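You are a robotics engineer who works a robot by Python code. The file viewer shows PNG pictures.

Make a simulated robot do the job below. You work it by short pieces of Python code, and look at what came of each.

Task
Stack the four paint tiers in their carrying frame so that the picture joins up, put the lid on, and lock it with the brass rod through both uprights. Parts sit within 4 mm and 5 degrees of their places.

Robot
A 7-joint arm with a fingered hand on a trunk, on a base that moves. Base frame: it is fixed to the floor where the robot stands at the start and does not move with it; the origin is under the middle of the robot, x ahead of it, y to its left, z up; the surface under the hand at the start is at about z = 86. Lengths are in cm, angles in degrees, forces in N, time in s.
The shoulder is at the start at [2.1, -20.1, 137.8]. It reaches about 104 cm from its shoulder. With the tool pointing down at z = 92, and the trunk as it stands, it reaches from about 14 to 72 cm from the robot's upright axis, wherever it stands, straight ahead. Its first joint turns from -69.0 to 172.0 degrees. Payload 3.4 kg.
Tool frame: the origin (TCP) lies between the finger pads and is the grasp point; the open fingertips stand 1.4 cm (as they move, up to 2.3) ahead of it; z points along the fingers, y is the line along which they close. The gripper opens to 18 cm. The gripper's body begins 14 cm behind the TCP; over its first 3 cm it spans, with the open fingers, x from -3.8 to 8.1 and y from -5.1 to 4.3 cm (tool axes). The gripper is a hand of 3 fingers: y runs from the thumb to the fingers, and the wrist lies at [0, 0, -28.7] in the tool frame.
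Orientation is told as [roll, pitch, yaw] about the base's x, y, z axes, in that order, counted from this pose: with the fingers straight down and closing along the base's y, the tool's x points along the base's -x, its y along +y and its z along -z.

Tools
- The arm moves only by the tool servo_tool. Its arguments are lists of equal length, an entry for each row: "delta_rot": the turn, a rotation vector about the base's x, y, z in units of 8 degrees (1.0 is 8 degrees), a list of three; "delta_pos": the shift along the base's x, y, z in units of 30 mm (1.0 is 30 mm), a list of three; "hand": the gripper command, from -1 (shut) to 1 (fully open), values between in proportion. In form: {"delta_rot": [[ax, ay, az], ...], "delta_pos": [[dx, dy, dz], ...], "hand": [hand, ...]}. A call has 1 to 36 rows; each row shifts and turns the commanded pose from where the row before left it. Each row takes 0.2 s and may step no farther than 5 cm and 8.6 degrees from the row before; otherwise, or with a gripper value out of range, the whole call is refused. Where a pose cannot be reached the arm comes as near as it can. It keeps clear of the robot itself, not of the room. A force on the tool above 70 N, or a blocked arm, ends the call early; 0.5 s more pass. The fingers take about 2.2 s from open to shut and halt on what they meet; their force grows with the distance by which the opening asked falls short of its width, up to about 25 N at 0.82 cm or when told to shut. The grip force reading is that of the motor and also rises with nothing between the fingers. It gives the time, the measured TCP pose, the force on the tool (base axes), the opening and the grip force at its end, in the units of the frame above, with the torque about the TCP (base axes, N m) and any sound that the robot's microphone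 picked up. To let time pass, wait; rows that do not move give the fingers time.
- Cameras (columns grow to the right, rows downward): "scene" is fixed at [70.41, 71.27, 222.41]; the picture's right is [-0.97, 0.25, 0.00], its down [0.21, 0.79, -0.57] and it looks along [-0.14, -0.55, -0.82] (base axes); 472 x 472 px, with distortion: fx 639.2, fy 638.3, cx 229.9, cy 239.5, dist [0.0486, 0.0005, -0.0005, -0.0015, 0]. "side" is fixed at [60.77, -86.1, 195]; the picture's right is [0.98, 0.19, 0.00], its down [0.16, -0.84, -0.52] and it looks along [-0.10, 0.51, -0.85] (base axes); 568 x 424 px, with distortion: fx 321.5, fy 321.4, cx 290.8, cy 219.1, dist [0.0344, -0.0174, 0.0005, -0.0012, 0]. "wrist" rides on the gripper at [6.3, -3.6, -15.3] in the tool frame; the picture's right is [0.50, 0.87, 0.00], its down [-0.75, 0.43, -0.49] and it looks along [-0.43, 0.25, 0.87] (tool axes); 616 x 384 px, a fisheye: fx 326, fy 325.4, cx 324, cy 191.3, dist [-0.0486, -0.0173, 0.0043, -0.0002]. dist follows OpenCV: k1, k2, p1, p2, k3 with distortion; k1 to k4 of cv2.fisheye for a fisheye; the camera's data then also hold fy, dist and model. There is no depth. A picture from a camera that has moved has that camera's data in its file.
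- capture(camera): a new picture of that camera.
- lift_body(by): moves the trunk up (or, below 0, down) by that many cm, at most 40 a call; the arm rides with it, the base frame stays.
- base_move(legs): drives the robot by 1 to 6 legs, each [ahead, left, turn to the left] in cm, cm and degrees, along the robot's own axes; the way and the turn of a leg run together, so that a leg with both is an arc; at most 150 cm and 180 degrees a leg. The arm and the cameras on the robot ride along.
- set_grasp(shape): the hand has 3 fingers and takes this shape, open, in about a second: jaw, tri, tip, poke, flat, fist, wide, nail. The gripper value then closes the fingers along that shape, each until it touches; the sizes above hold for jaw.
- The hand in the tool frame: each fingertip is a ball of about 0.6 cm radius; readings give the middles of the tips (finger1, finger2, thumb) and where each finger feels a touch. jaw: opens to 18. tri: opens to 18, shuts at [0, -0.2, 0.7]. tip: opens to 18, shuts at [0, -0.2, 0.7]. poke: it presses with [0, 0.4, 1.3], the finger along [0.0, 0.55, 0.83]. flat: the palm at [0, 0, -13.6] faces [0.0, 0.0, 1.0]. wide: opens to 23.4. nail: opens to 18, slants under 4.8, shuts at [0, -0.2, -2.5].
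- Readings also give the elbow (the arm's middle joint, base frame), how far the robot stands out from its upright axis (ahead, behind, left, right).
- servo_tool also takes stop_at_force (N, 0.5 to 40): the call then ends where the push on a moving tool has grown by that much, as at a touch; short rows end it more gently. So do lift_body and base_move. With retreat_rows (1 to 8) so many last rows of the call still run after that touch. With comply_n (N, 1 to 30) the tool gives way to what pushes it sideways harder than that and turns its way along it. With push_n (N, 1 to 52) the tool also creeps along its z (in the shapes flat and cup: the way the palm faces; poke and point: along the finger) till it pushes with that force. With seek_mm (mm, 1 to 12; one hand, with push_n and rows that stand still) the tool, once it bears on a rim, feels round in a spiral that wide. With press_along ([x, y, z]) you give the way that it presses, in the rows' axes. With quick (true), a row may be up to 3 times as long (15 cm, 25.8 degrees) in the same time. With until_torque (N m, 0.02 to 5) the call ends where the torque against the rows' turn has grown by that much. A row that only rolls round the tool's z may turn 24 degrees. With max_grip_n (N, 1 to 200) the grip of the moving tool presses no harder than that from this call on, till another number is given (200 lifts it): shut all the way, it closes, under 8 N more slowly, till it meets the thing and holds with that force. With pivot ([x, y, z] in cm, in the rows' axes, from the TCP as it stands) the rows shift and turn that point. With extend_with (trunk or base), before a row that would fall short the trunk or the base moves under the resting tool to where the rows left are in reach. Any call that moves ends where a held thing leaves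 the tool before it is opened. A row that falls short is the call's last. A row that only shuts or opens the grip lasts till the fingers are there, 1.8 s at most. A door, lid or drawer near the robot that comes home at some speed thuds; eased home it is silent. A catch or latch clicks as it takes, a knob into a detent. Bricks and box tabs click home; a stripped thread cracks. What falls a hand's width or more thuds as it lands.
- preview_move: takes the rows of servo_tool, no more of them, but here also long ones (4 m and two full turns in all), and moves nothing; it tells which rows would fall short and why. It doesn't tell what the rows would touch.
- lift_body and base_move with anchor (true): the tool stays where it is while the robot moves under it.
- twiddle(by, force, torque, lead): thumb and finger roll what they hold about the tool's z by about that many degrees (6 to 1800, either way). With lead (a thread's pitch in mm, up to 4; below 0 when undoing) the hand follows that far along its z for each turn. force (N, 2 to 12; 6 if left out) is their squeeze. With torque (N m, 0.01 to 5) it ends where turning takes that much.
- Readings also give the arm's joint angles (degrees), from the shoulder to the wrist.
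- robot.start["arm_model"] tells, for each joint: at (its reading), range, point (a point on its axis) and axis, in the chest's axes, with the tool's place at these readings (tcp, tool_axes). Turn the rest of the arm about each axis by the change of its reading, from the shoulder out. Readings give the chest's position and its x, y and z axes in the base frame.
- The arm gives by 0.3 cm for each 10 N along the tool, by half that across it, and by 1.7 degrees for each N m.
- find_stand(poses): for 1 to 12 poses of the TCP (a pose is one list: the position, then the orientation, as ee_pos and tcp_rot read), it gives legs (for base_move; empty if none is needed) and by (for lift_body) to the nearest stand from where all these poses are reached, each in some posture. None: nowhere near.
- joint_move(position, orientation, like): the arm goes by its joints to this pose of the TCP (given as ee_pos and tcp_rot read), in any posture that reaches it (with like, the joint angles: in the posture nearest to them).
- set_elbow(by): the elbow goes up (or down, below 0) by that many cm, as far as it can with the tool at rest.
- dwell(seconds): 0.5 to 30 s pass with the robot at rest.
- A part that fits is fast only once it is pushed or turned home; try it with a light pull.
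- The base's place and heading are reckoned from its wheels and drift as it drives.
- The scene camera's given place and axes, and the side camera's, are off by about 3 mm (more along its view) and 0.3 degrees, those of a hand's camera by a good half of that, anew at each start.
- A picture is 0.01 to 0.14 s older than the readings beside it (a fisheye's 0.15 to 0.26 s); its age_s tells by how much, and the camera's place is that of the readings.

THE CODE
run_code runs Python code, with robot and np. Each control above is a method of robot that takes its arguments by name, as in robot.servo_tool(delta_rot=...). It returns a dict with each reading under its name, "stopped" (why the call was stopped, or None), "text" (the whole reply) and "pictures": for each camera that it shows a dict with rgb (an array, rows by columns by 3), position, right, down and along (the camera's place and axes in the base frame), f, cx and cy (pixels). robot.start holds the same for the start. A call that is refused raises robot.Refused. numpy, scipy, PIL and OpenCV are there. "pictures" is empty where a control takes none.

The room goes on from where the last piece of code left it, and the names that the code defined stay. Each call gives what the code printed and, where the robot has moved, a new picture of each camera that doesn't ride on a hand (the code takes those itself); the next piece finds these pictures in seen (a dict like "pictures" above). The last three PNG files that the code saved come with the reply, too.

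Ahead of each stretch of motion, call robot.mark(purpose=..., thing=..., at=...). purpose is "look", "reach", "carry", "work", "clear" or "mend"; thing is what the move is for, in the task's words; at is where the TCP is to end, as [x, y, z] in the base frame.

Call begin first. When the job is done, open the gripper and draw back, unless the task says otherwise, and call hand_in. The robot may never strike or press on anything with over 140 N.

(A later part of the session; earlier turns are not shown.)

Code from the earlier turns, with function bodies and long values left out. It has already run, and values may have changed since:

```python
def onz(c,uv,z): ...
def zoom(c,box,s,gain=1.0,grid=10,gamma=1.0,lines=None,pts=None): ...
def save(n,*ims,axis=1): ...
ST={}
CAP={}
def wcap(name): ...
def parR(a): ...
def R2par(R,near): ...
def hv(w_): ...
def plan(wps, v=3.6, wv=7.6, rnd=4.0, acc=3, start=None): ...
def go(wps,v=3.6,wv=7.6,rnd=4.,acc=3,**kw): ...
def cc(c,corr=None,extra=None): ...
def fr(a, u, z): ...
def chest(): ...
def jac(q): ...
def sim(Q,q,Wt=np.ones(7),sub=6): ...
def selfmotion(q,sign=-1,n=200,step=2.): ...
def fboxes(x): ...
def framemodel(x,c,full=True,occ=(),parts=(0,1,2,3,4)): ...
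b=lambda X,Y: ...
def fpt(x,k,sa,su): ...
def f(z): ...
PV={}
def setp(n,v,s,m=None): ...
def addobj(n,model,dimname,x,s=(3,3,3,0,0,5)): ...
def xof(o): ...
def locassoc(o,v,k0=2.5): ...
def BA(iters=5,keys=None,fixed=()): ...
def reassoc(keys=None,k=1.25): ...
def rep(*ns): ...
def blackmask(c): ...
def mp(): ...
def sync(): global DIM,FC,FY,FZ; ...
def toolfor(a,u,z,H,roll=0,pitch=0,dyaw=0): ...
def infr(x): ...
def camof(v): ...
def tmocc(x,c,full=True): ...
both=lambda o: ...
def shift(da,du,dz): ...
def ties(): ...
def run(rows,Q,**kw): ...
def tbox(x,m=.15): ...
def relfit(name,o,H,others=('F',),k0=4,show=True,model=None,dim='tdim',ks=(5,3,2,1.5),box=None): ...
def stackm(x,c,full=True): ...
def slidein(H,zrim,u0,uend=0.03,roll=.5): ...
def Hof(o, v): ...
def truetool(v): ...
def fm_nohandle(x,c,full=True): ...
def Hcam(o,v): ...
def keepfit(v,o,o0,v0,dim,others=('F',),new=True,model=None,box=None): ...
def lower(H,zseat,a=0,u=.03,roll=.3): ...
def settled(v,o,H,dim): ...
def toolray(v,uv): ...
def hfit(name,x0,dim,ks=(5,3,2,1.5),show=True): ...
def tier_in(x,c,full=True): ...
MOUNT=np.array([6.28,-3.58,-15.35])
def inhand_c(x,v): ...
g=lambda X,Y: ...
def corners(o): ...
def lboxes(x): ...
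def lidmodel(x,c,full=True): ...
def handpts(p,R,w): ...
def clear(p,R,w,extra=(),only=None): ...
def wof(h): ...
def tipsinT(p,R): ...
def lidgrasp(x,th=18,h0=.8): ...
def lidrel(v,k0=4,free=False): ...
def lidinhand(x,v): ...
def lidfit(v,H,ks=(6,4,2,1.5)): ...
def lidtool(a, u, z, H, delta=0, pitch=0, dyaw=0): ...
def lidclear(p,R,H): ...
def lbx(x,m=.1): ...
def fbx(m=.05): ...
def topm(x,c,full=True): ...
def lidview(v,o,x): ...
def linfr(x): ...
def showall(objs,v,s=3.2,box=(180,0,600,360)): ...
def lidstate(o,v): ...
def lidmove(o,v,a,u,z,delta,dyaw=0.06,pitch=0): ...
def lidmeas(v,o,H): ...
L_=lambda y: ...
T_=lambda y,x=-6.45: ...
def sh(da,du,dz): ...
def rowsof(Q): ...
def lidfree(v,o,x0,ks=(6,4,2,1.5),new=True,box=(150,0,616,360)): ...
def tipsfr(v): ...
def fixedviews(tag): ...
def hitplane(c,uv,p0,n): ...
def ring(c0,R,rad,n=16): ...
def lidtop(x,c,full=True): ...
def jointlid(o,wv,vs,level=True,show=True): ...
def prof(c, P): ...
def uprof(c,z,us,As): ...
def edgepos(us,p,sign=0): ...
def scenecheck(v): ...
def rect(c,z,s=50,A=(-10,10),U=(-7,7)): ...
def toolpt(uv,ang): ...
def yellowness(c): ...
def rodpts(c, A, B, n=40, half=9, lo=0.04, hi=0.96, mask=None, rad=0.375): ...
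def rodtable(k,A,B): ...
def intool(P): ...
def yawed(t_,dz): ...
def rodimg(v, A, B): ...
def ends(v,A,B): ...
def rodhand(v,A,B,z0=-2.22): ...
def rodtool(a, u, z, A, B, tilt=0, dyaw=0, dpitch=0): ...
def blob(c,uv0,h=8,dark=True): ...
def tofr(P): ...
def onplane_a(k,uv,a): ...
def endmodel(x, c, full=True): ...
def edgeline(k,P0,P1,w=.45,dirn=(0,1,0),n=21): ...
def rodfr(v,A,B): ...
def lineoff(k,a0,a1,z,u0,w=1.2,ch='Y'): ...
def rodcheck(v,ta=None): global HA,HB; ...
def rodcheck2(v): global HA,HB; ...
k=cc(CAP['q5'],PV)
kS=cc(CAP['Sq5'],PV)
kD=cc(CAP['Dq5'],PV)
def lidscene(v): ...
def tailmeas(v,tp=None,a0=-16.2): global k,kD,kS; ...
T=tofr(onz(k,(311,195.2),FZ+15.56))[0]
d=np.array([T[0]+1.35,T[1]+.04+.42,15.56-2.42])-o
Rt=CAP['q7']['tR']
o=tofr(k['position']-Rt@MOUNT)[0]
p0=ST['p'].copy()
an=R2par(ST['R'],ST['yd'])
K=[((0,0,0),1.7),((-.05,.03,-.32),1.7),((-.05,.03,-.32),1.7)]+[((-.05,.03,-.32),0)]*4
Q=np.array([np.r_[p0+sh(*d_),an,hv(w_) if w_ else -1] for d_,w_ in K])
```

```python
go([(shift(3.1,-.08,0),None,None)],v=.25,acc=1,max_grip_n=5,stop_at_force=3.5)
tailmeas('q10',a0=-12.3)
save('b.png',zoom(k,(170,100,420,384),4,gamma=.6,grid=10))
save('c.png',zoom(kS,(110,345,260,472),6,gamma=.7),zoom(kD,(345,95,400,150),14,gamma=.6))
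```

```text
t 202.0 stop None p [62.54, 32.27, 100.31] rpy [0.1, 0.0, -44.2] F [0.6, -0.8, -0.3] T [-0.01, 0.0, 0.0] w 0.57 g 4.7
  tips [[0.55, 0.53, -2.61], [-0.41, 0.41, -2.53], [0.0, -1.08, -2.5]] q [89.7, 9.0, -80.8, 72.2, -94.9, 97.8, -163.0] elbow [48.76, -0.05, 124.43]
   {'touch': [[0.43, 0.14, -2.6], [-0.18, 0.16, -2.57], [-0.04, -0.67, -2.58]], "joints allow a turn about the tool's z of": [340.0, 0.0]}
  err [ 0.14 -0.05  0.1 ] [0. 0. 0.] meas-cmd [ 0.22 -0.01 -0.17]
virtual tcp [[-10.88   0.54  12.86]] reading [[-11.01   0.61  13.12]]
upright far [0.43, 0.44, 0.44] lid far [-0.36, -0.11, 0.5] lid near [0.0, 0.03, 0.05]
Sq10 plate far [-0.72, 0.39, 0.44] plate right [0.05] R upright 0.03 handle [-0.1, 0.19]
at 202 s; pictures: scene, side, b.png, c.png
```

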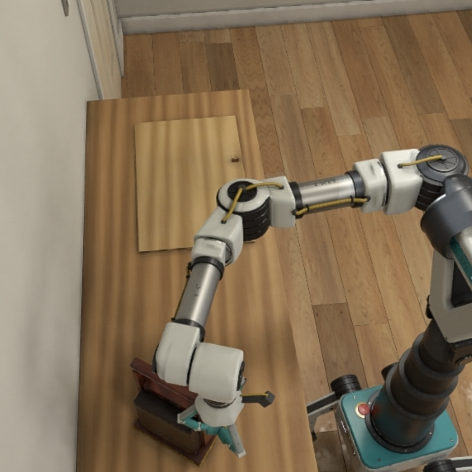

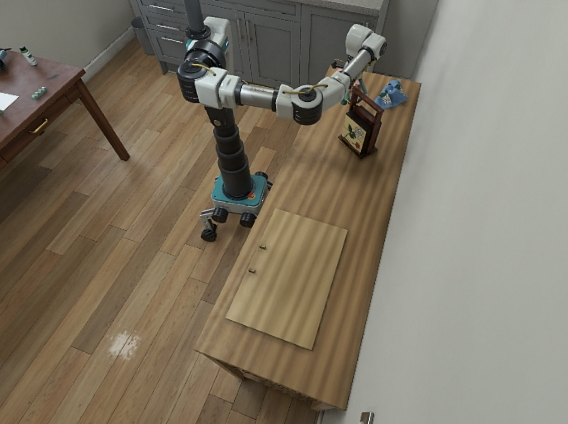

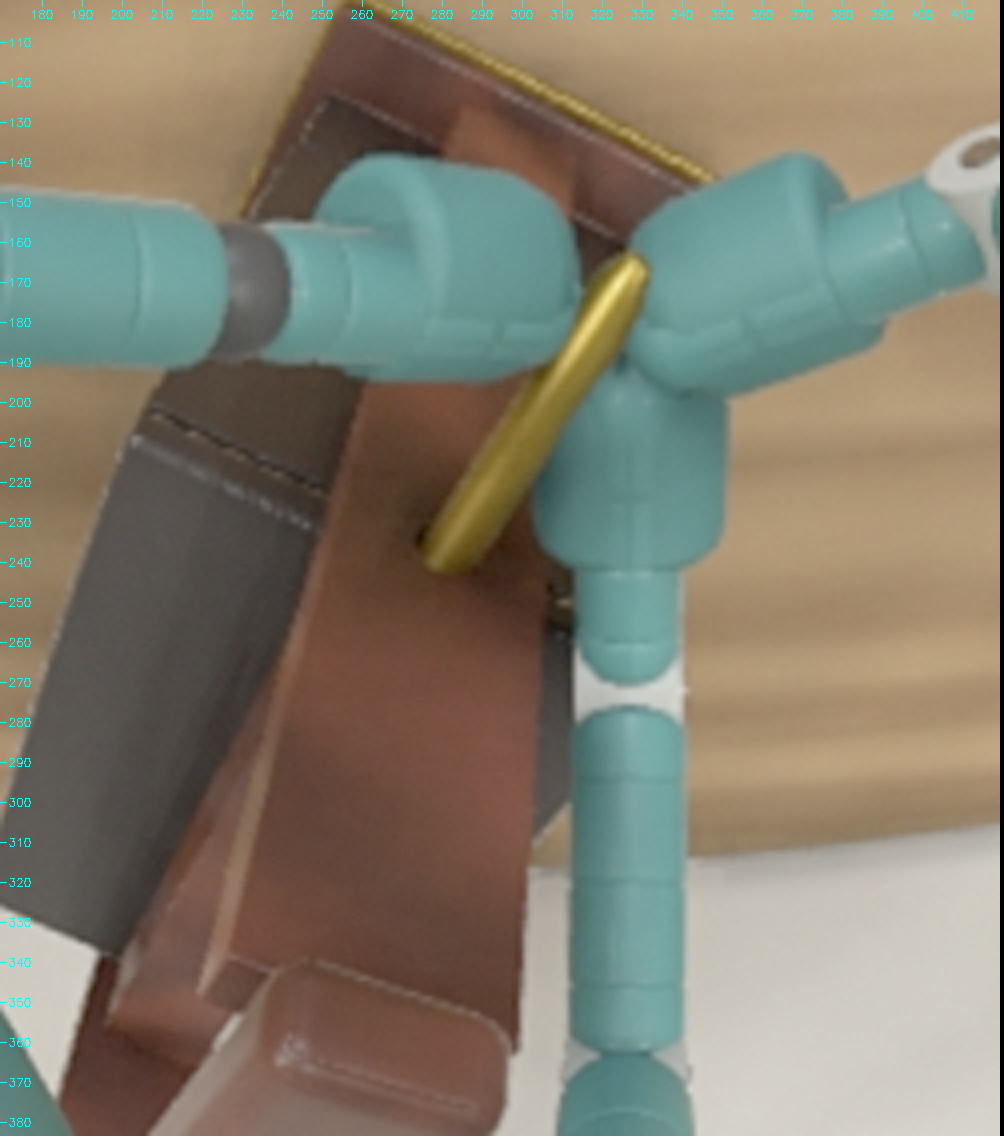

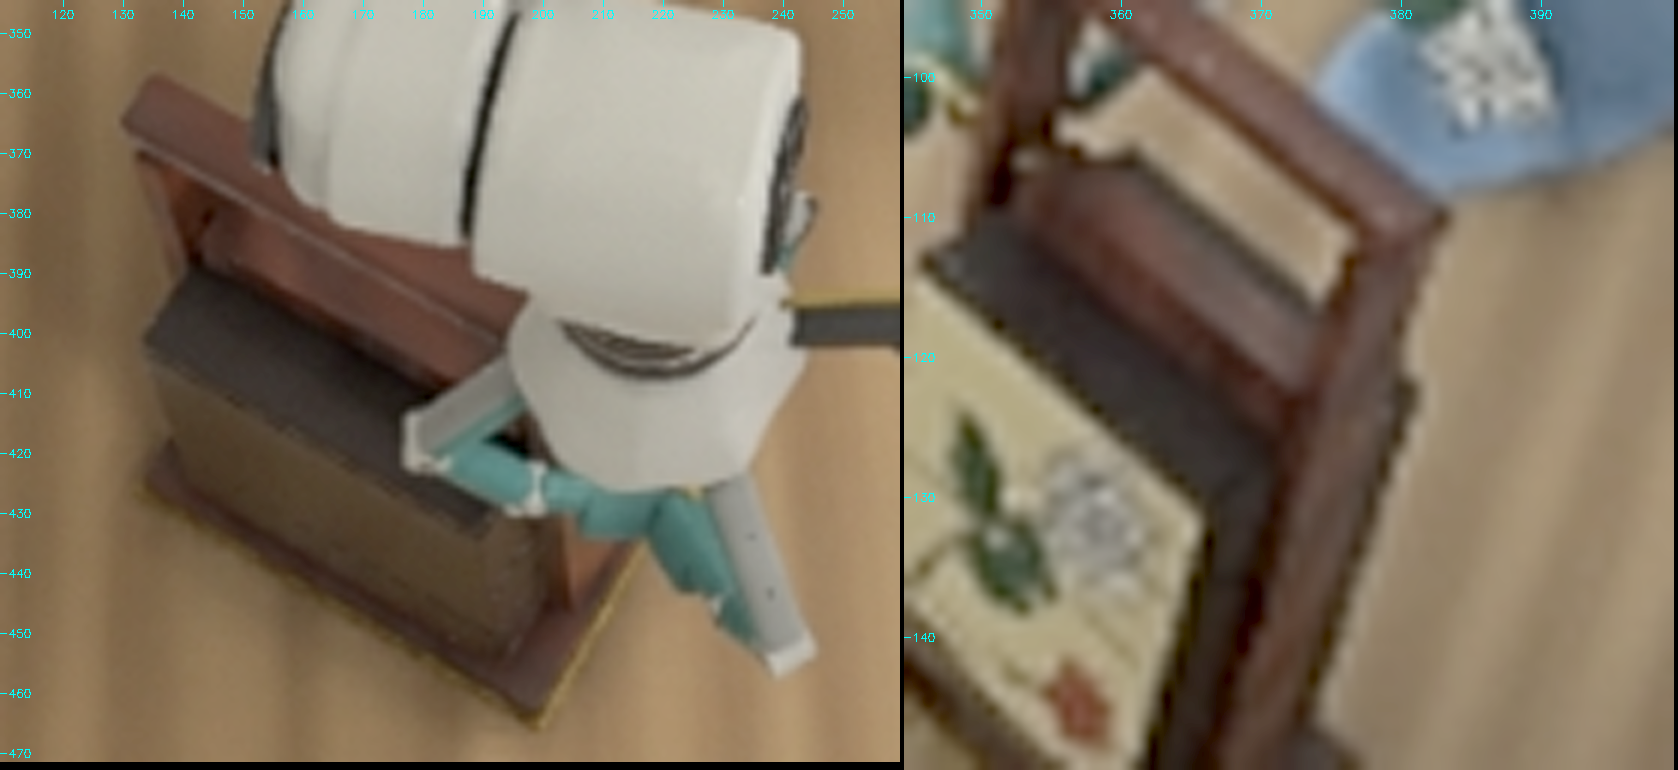

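```python
p0=ST['p'].copy();an=R2par(ST['R'],ST['yd'])
robot.mark(purpose='reach',thing='brass rod',at=(p0+sh(-2.5,.5,0)).round(1).tolist())
K=[((0,0,0),0),((0,0,0),2.0),((-.3,0,0),2.0),((-1.2,0,0),2.0),((-2.1,.1,0),2.0),((-2.6,.4,0),2.0),((-2.65,.52,0),0),((-2.65,.52,0),0)]
Q=np.array([np.r_[p0+sh(*d_),an,hv(w_) if w_ else -1] for d_,w_ in K]);run(rowsof(Q),Q,max_grip_n=5)
tailmeas('q11',a0=-12.3)
save('b.png',zoom(k,(220,140,380,300),8,gamma=.6,grid=10))
```

```text
t 204.4 stop None p [61.07, 34.56, 100.31] rpy [0.1, 0.0, -44.2] F [-0.5, 0.0, -0.4] T [0.01, -0.01, -0.02] w 0.0 g 4.8
  tips [[0.56, 0.36, -2.34], [-0.65, 0.25, -2.38], [0.02, -0.52, -2.31]] q [89.7, 6.5, -81.0, 72.4, -94.8, 97.8, -160.4] elbow [49.12, 1.59, 124.53]
   {"joints allow a turn about the tool's z of": [330.0, -10.0]}
  err [0.06 0.06 0.  ] [0. 0. 0.] meas-cmd [ 0.27  0.05 -0.17]
virtual tcp [[-13.55   1.28  13.01]] reading [[-13.66   1.21  13.12]]
upright far [0.2, 0.22, 0.21] lid far [0.09, 0.09, 0.13] lid near [0.17, 0.19, 0.21]
Sq11 plate far [0.33, 0.39, 0.45] plate right [0.06] R upright 0.02 handle [0.25, 0.19]
at 204 s; pictures: scene, side, b.png
```

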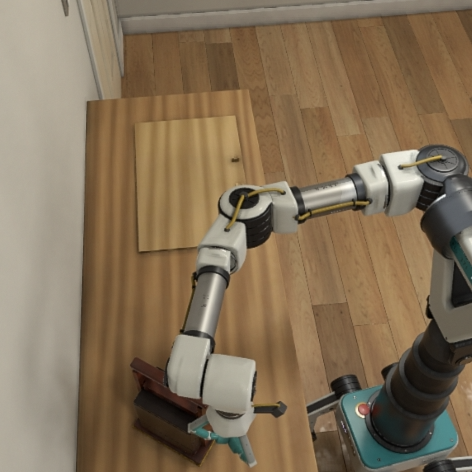

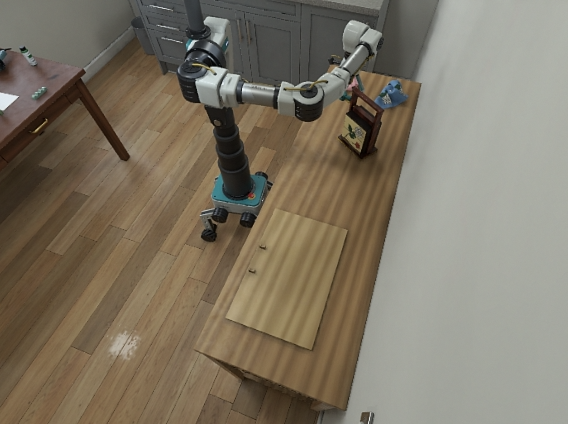

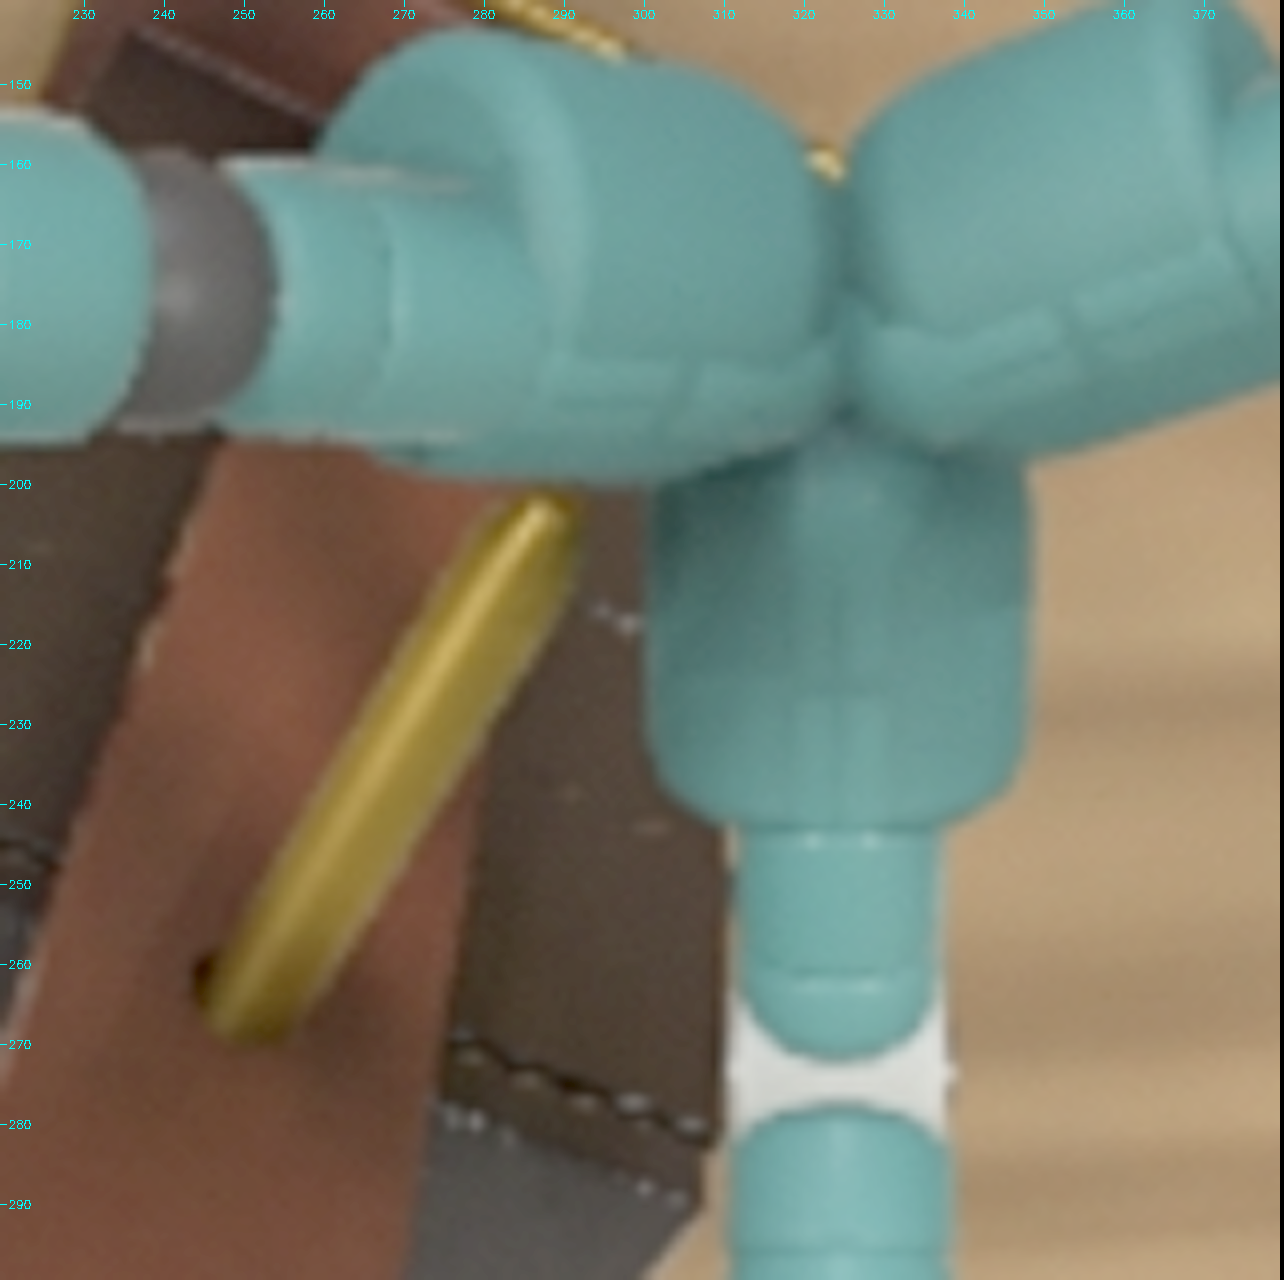

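```python
Rt=CAP['q11']['tR'];o=tofr(k['position']-Rt@MOUNT)[0]
T=tofr(onz(k,(289.3,199.8),FZ+15.58))[0];Hh=tofr(onz(k,(249.7,264.2),FZ+15.62))[0];print('tail',T,'hole',Hh,'out',Hh[0]-T[0],'gap',T[0]-o[0]-.6,'y',T[1]-o[1])
da=(T[0]-o[0]-.6)+(Hh[0]-T[0])-2.33;print(da)
robot.mark(purpose='work',thing='brass rod',at=shift(da,0,0).round(1).tolist())
go([(shift(.5,-.1,-.06),None,None),(shift(da,-.1,-.06),None,None)],v=.3,acc=1,rnd=.2,max_grip_n=5,stop_at_force=3.5)
tailmeas('q12',a0=-10.3)
def tipout(kD):
    As=np.linspace(7.6,12,89);p=prof(kD,np.array([[fr(a_,u_,FZ+15.6) for u_ in(-.15,0,.15)] for a_ in As]));y=((p[:,0]+p[:,1])/2-p[:,2])/(p.sum(1)/3+20);print(np.c_[As-7.6,y][::6].round(2).T)
tipout(kD)
save('b.png',zoom(k,(220,140,380,300),6,gamma=.6,grid=10))
save('c.png',zoom(kS,(110,345,260,472),6,gamma=.7,pts=np.array([fr(9.93,0,FZ+15.6)])),zoom(kD,(345,95,400,150),14,gamma=.6,pts=np.array([fr(9.93,0,FZ+15.6)])))
```

```text
tail [-12.34   0.19  15.58] hole [-7.62  0.14 15.62] out 4.722399714672286 gap 0.6056156733807146 y -1.0974428484272618
2.998015388053001
t 207.2 stop None p [63.21, 32.45, 100.13] rpy [0.1, 0.0, -44.2] F [-0.5, -0.4, -0.4] T [0.02, -0.01, -0.02] w 0.0 g 4.5
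  tips [[0.47, 0.25, -2.35], [-0.54, 0.32, -2.44], [0.0, -0.49, -2.46]] q [89.8, 8.5, -81.0, 70.7, -94.9, 97.6, -164.0] elbow [48.69, 0.17, 124.65]
   {"joints allow a turn about the tool's z of": [340.0, 0.0]}
  err [ 0.07  0.06 -0.12] [0. 0. 0.] meas-cmd [ 0.34  0.11 -0.29]
virtual tcp [[-10.81   1.24  12.85]] reading [[-10.66   1.21  12.94]]
upright far [0.32, 0.27, 0.27] lid far [-0.49, 0.07, 0.49] lid near [0.19, 0.21, 0.23]
Sq12 plate far [-0.51, 0.39, 0.45] plate right [0.05] R upright 0.05 handle [-0.1, 0.19]
[[0.   0.3  0.6  0.9  1.2  1.5  1.8  2.1  2.4  2.7  3.   3.3  3.6  3.9  4.2 ]
 [0.38 0.38 0.4  0.42 0.43 0.45 0.5  0.42 0.32 0.33 0.34 0.34 0.34 0.35 0.36]]
at 207 s; pictures: scene, side, b.png, c.png
```

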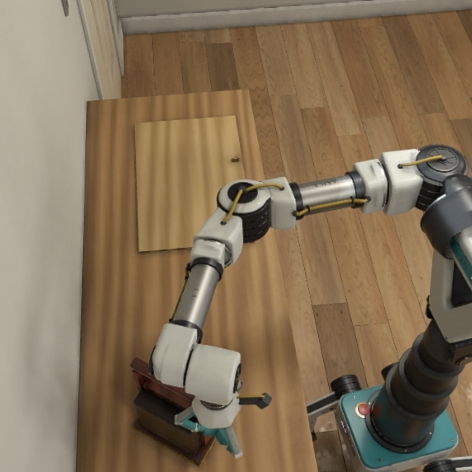

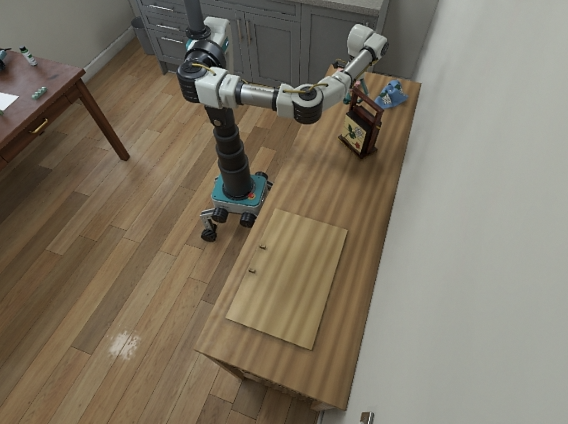

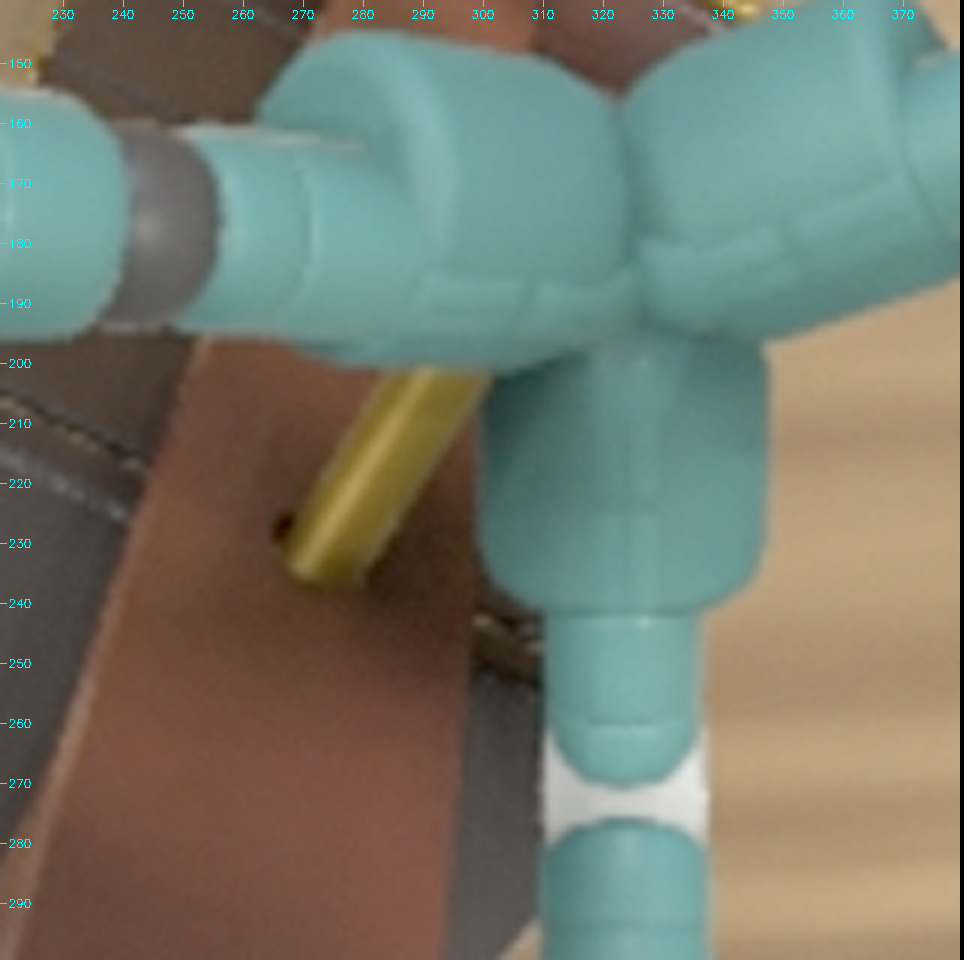

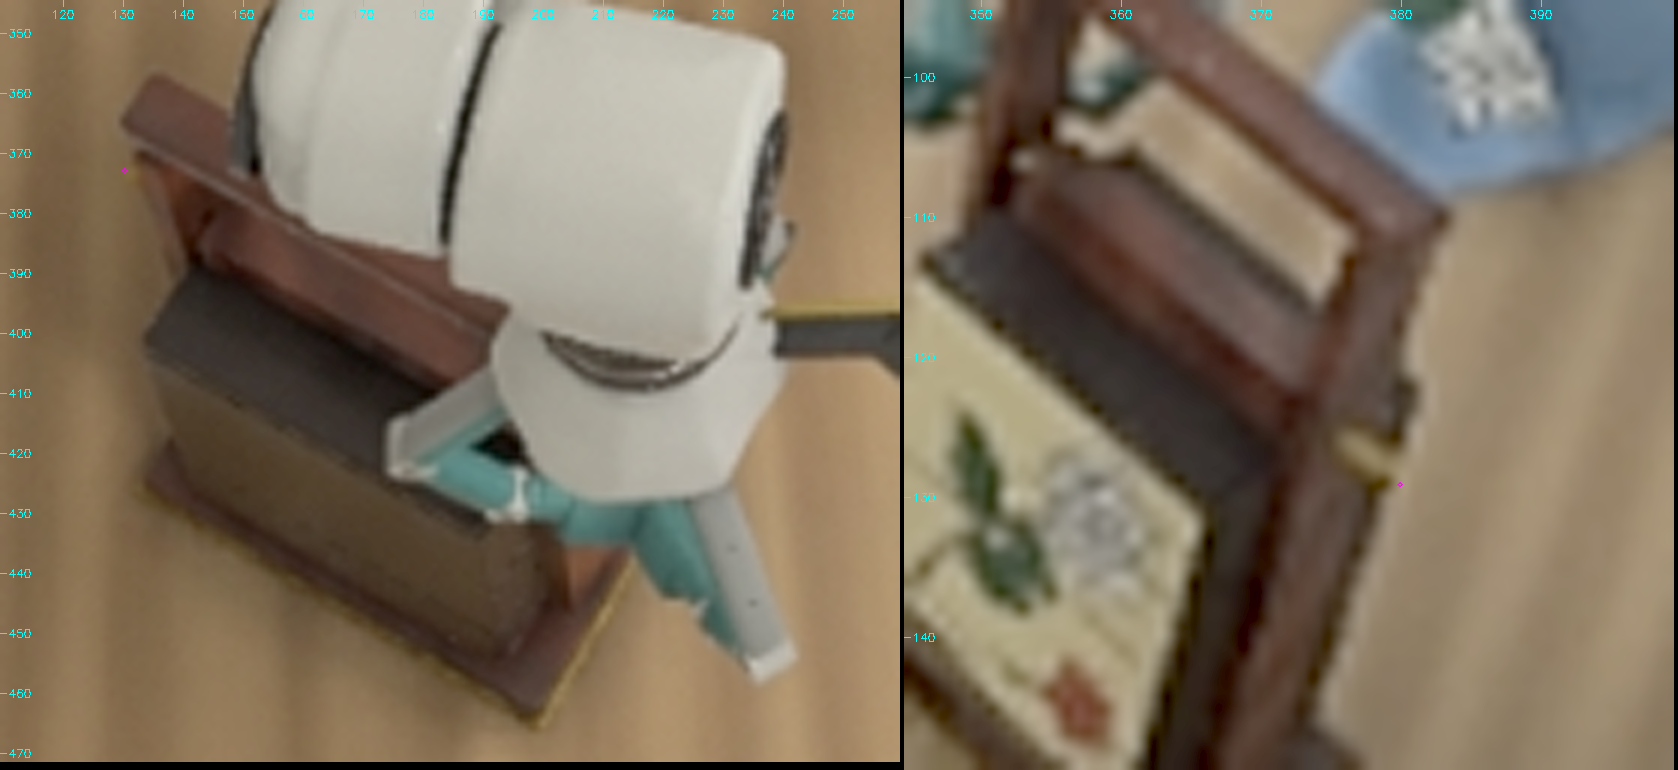

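```python
e2=shift(-5,-.5,.6)
robot.mark(purpose='clear',thing='brass rod',at=e2.round(1).tolist())
go([(e2,None,2.5)],v=2.0,acc=2)
tailmeas('q13',a0=-10.3);tipout(kD)
save('b.png',zoom(k,(150,170,370,384),6,gamma=.6,grid=10))
save('c.png',zoom(kS,(115,345,235,472),7,gamma=.7,pts=np.array([fr(9.93,0,FZ+15.6),fr(-9.93,0,FZ+15.6)])),zoom(kD,(335,85,395,165),11,gamma=.6,pts=np.array([fr(9.93,0,FZ+15.6),fr(-9.93,0,FZ+15.6)])))
```

```text
t 208.9 stop None p [59.16, 35.55, 100.79] rpy [0.1, 0.0, -44.2] F [-0.1, -0.4, -0.1] T [0.0, 0.0, 0.02] w 2.56 g 0.1
  tips [[1.72, 1.03, -2.48], [-1.54, 0.9, -2.49], [0.01, -1.9, -2.48]] q [90.1, 5.7, -80.9, 74.8, -94.2, 98.2, -157.1] elbow [49.15, 1.8, 124.65]
   {"joints allow a turn about the tool's z of": [330.0, -10.0]}
  err [-0.13 -0.04  0.06] [0. 0. 0.] meas-cmd [ 0.21  0.07 -0.23]
virtual tcp [[-15.88   0.55  13.49]] reading [[-15.72   0.58  13.6 ]]
rod line: u at hole -0.03 at tail -0.04 yaw 0.27 13
upright far [0.07, 0.06, 0.05] lid far [-0.18, -0.15, -0.13] lid near [-0.05, -0.03, -0.01]
Sq13 plate far [0.34, 0.39, 0.44] plate right [0.06] R upright 0.05 handle [-0.1, 0.19]
[[0.   0.3  0.6  0.9  1.2  1.5  1.8  2.1  2.4  2.7  3.   3.3  3.6  3.9  4.2 ]
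 [0.35 0.37 0.4  0.41 0.44 0.46 0.52 0.56 0.42 0.33 0.33 0.34 0.34 0.35 0.35]]
at 209 s; pictures: scene, side, b.png, c.png
```

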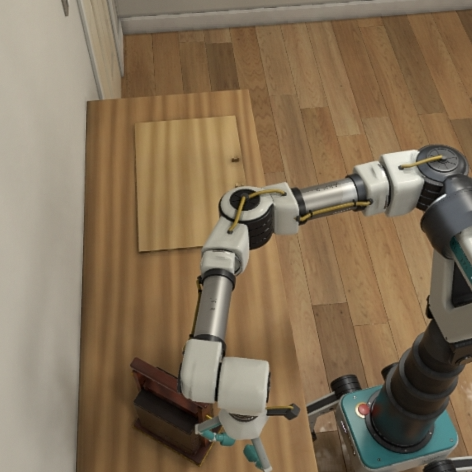

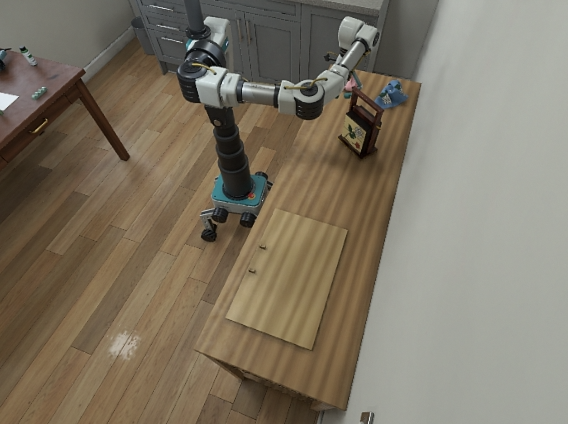

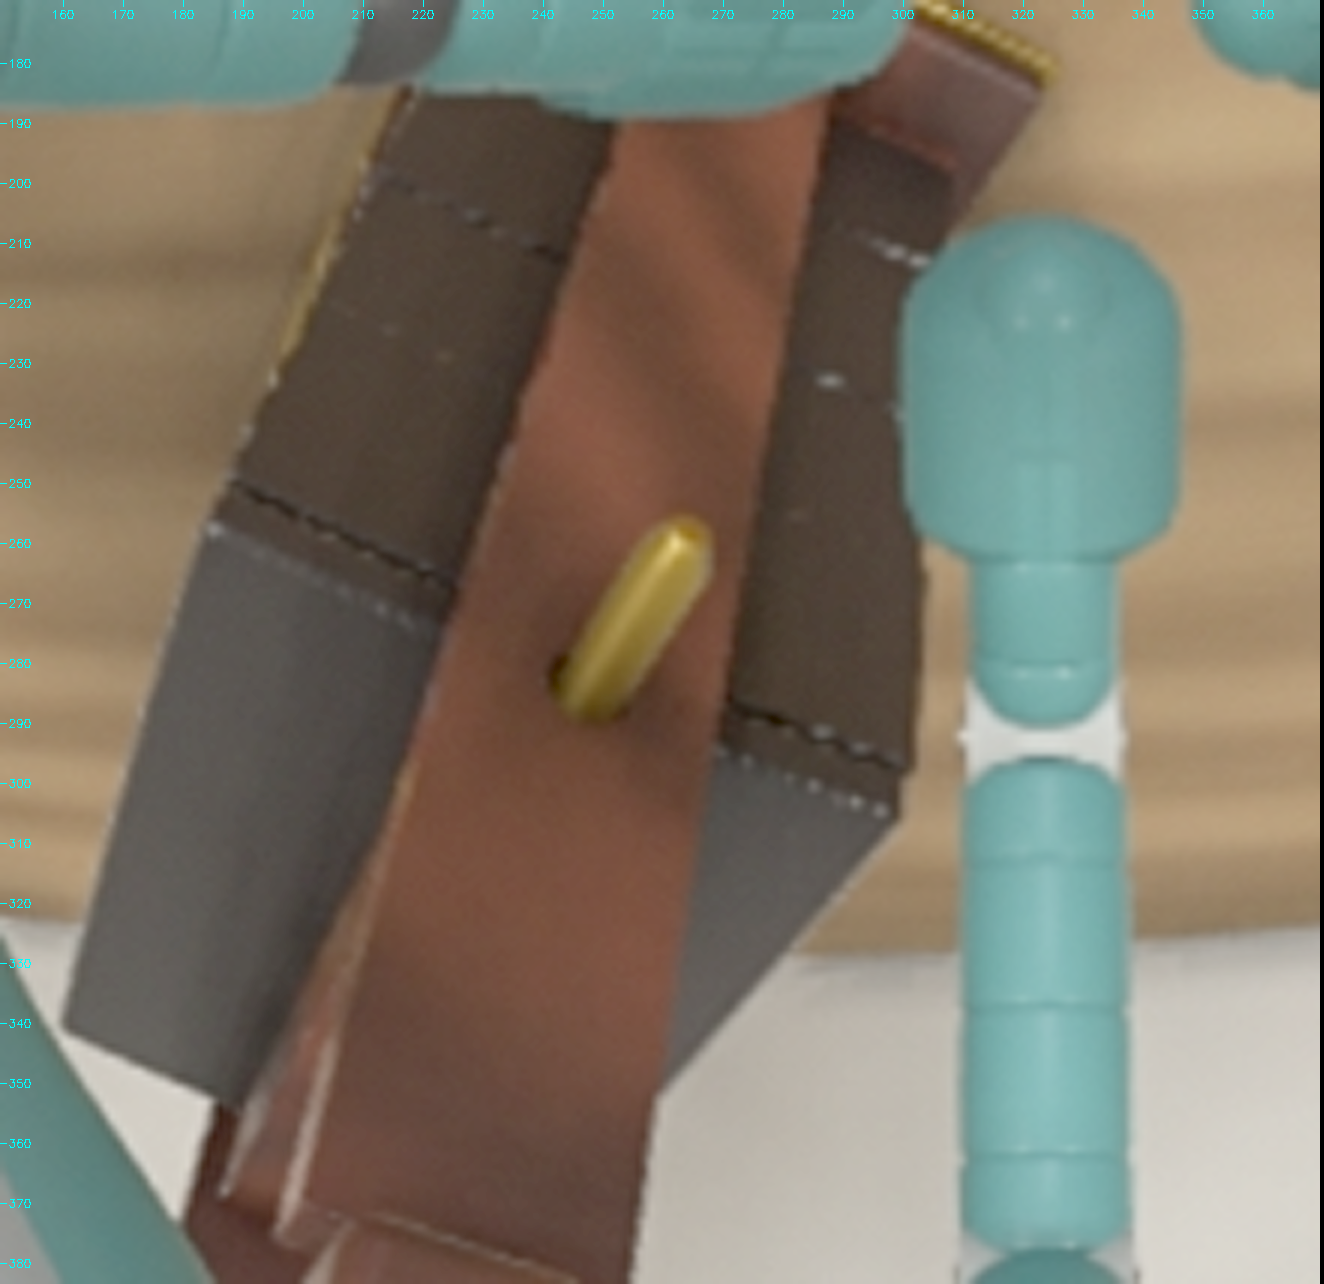

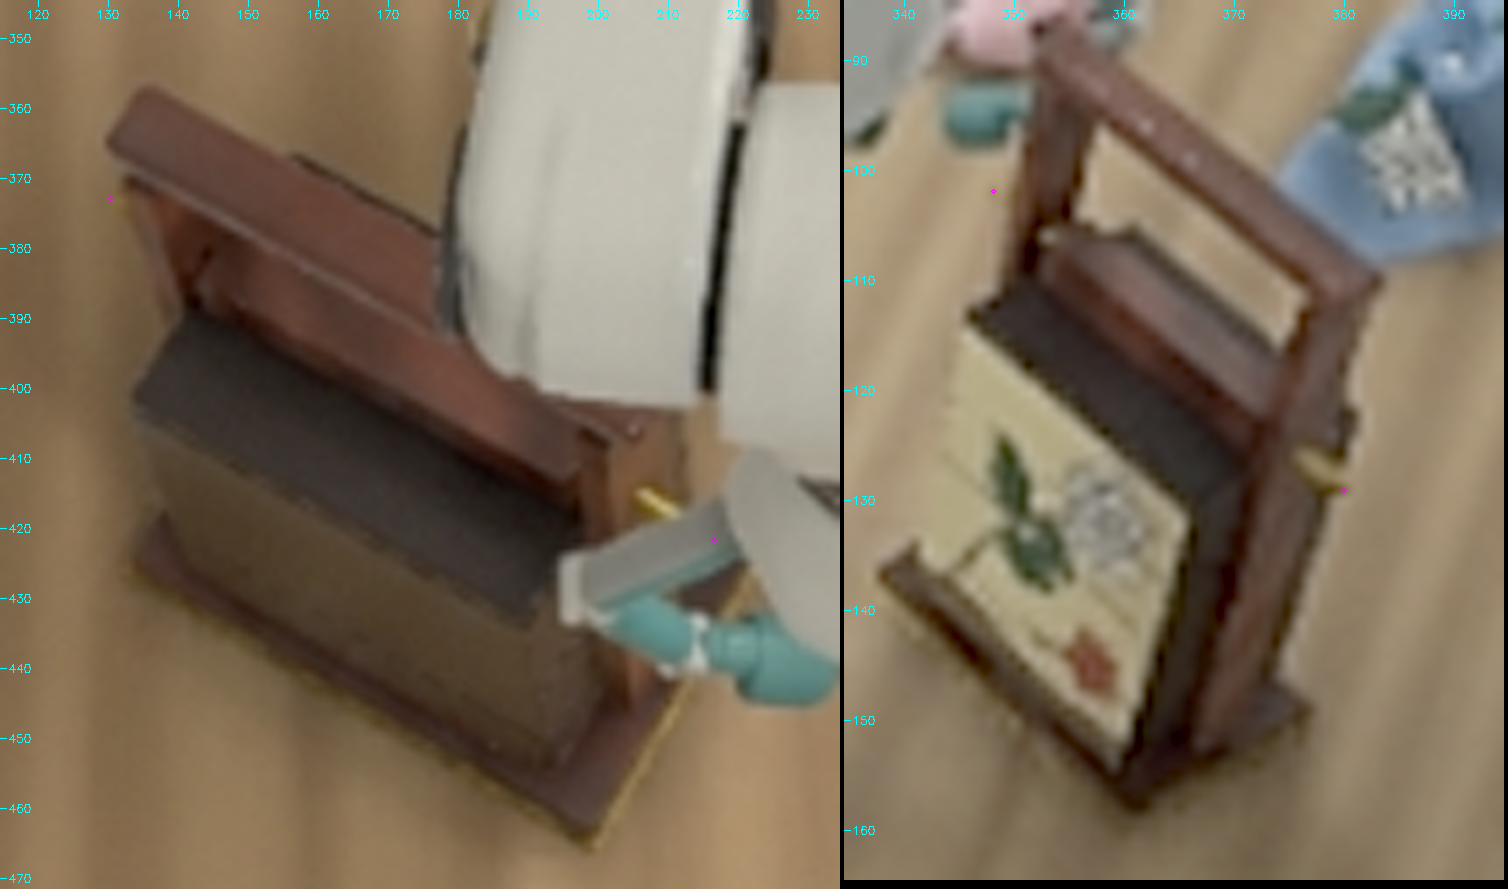

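```python
T=tofr(onz(k,(264.4,257.9),FZ+15.56))[0];Hh=tofr(onz(k,(247.6,284.2),FZ+15.6))[0];print(T,Hh,'tail out',Hh[0]-T[0],'other end',19.86-15.2-(Hh[0]-T[0]))
print('lid left top edge',edgeline(k,(-6.37,-3.9,14.62),(-6.37,-1.9,14.62),.5,(0,0,1)),edgeline(k,(-6.37,2.,14.62),(-6.37,3.9,14.62),.5,(0,0,1)))
save('b.png',zoom(k,(230,245,280,295),18,gamma=.7,grid=5),zoom(kS,(118,360,148,390),30,gamma=.9,grid=5,pts=np.array([fr(9.93,0,FZ+15.6)])))
```

```text
[-10.37   0.01  15.56] [-7.88 -0.03 15.6 ] tail out 2.490775587882414 other end 2.169224412117586
lid left top edge [-0.37, -0.37, -0.37] [-0.38, -0.4, -0.4]
at 209 s; pictures: b.png
```

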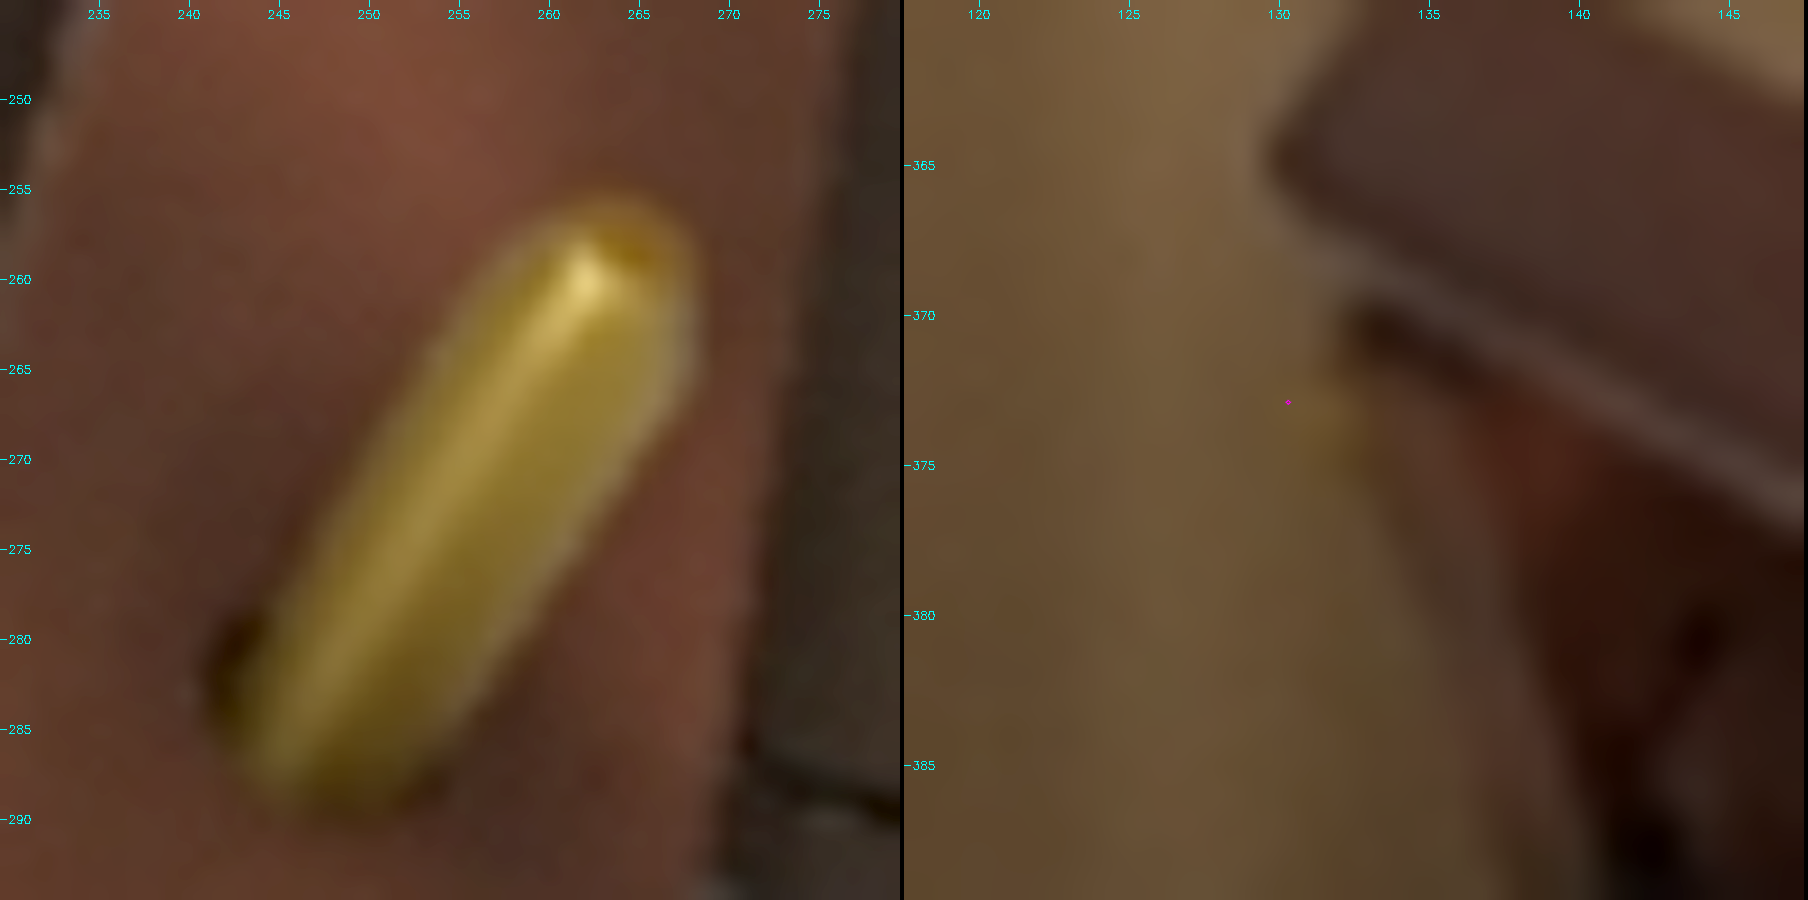

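```python
an=R2par(ST['R'],ST['yd']);e3=fr(-17,-21,108)
robot.mark(purpose='clear',thing='carrying frame',at=e3.round(1).tolist())
rows,Q=plan([(fr(-18.5,-7,103.5),an+[-3,6,0],5),(e3,an+[-10,18,0],18)],v=3.2,rnd=4)
for q_ in Q[::2]: print(tofr(q_[:3]).round(1),clear(q_[:3],parR(q_[3:6]),wof(q_[6]),extra=[([-10.2,-.4,15.2],[10,.4,16])]).min())
run(rows,Q)
wcap('z0');fixedviews('z0');k=cc(CAP['z0'],PV);kS=cc(CAP['Sz0'],PV);kD=cc(CAP['Dz0'],PV)
scenecheck('Sz0');lidscene('Sz0')
save('b.png',zoom(k,(250,100,616,384),4.4,gamma=.7,grid=20))
save('c.png',zoom(kS,(115,345,235,472),7,gamma=.7,pts=np.array([fr(9.93,0,FZ+15.6),fr(-9.93,0,FZ+15.6)])),zoom(kD,(335,85,395,165),11,gamma=.6,pts=np.array([fr(9.93,0,FZ+15.6),fr(-9.93,0,FZ+15.6)])))
```

```text
[[-15.7   0.6  13.6]] 2.3
[[-16.5  -1.5  14.3]] 2.05
[[-18.   -6.3  16. ]] 4.08
[[-18.1 -10.8  17.5]] 7.72
[[-17.7 -14.5  18.7]] 9.42
[[-17.3 -18.2  19.9]] 11.88
[[-17.  -20.5  20.7]] 13.87
t 212.0 stop None p [43.18, 20.98, 107.97] rpy [18.1, 0.2, -54.5] F [-0.5, -0.3, -0.7] T [-0.01, 0.02, 0.01] w 14.73 g 0.0
  tips [[6.83, 3.96, 0.74], [-6.82, 3.86, 0.77], [0.02, -7.92, 0.68]] q [92.2, 35.7, -69.2, 131.3, -91.4, 96.5, -121.0] elbow [43.13, -17.25, 126.88]
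   {"joints allow a turn about the tool's z of": [290.0, -50.0]}
  err [ 0.05 -0.06 -0.03] [-0.3  0.   0.2] meas-cmd [ 0.26  0.01 -0.26]
Sz0 [('plate far', 0.39), ('plate near', 0.04), ('bar far foot', -0.51), ('handle near top r', 0.03), ('handle far bot', 0.17), ('base far', 0.29), ('L outer far', -0.07), ('L outer near', -0.08), ('R outer far', -0.58), ('L inner far', 0.03)]
Sz0 plate far [0.34, 0.38, 0.45] plate right [0.06] R upright -0.58 handle [0.17, 0.19]
at 212 s; pictures: scene, side, b.png, c.png
```

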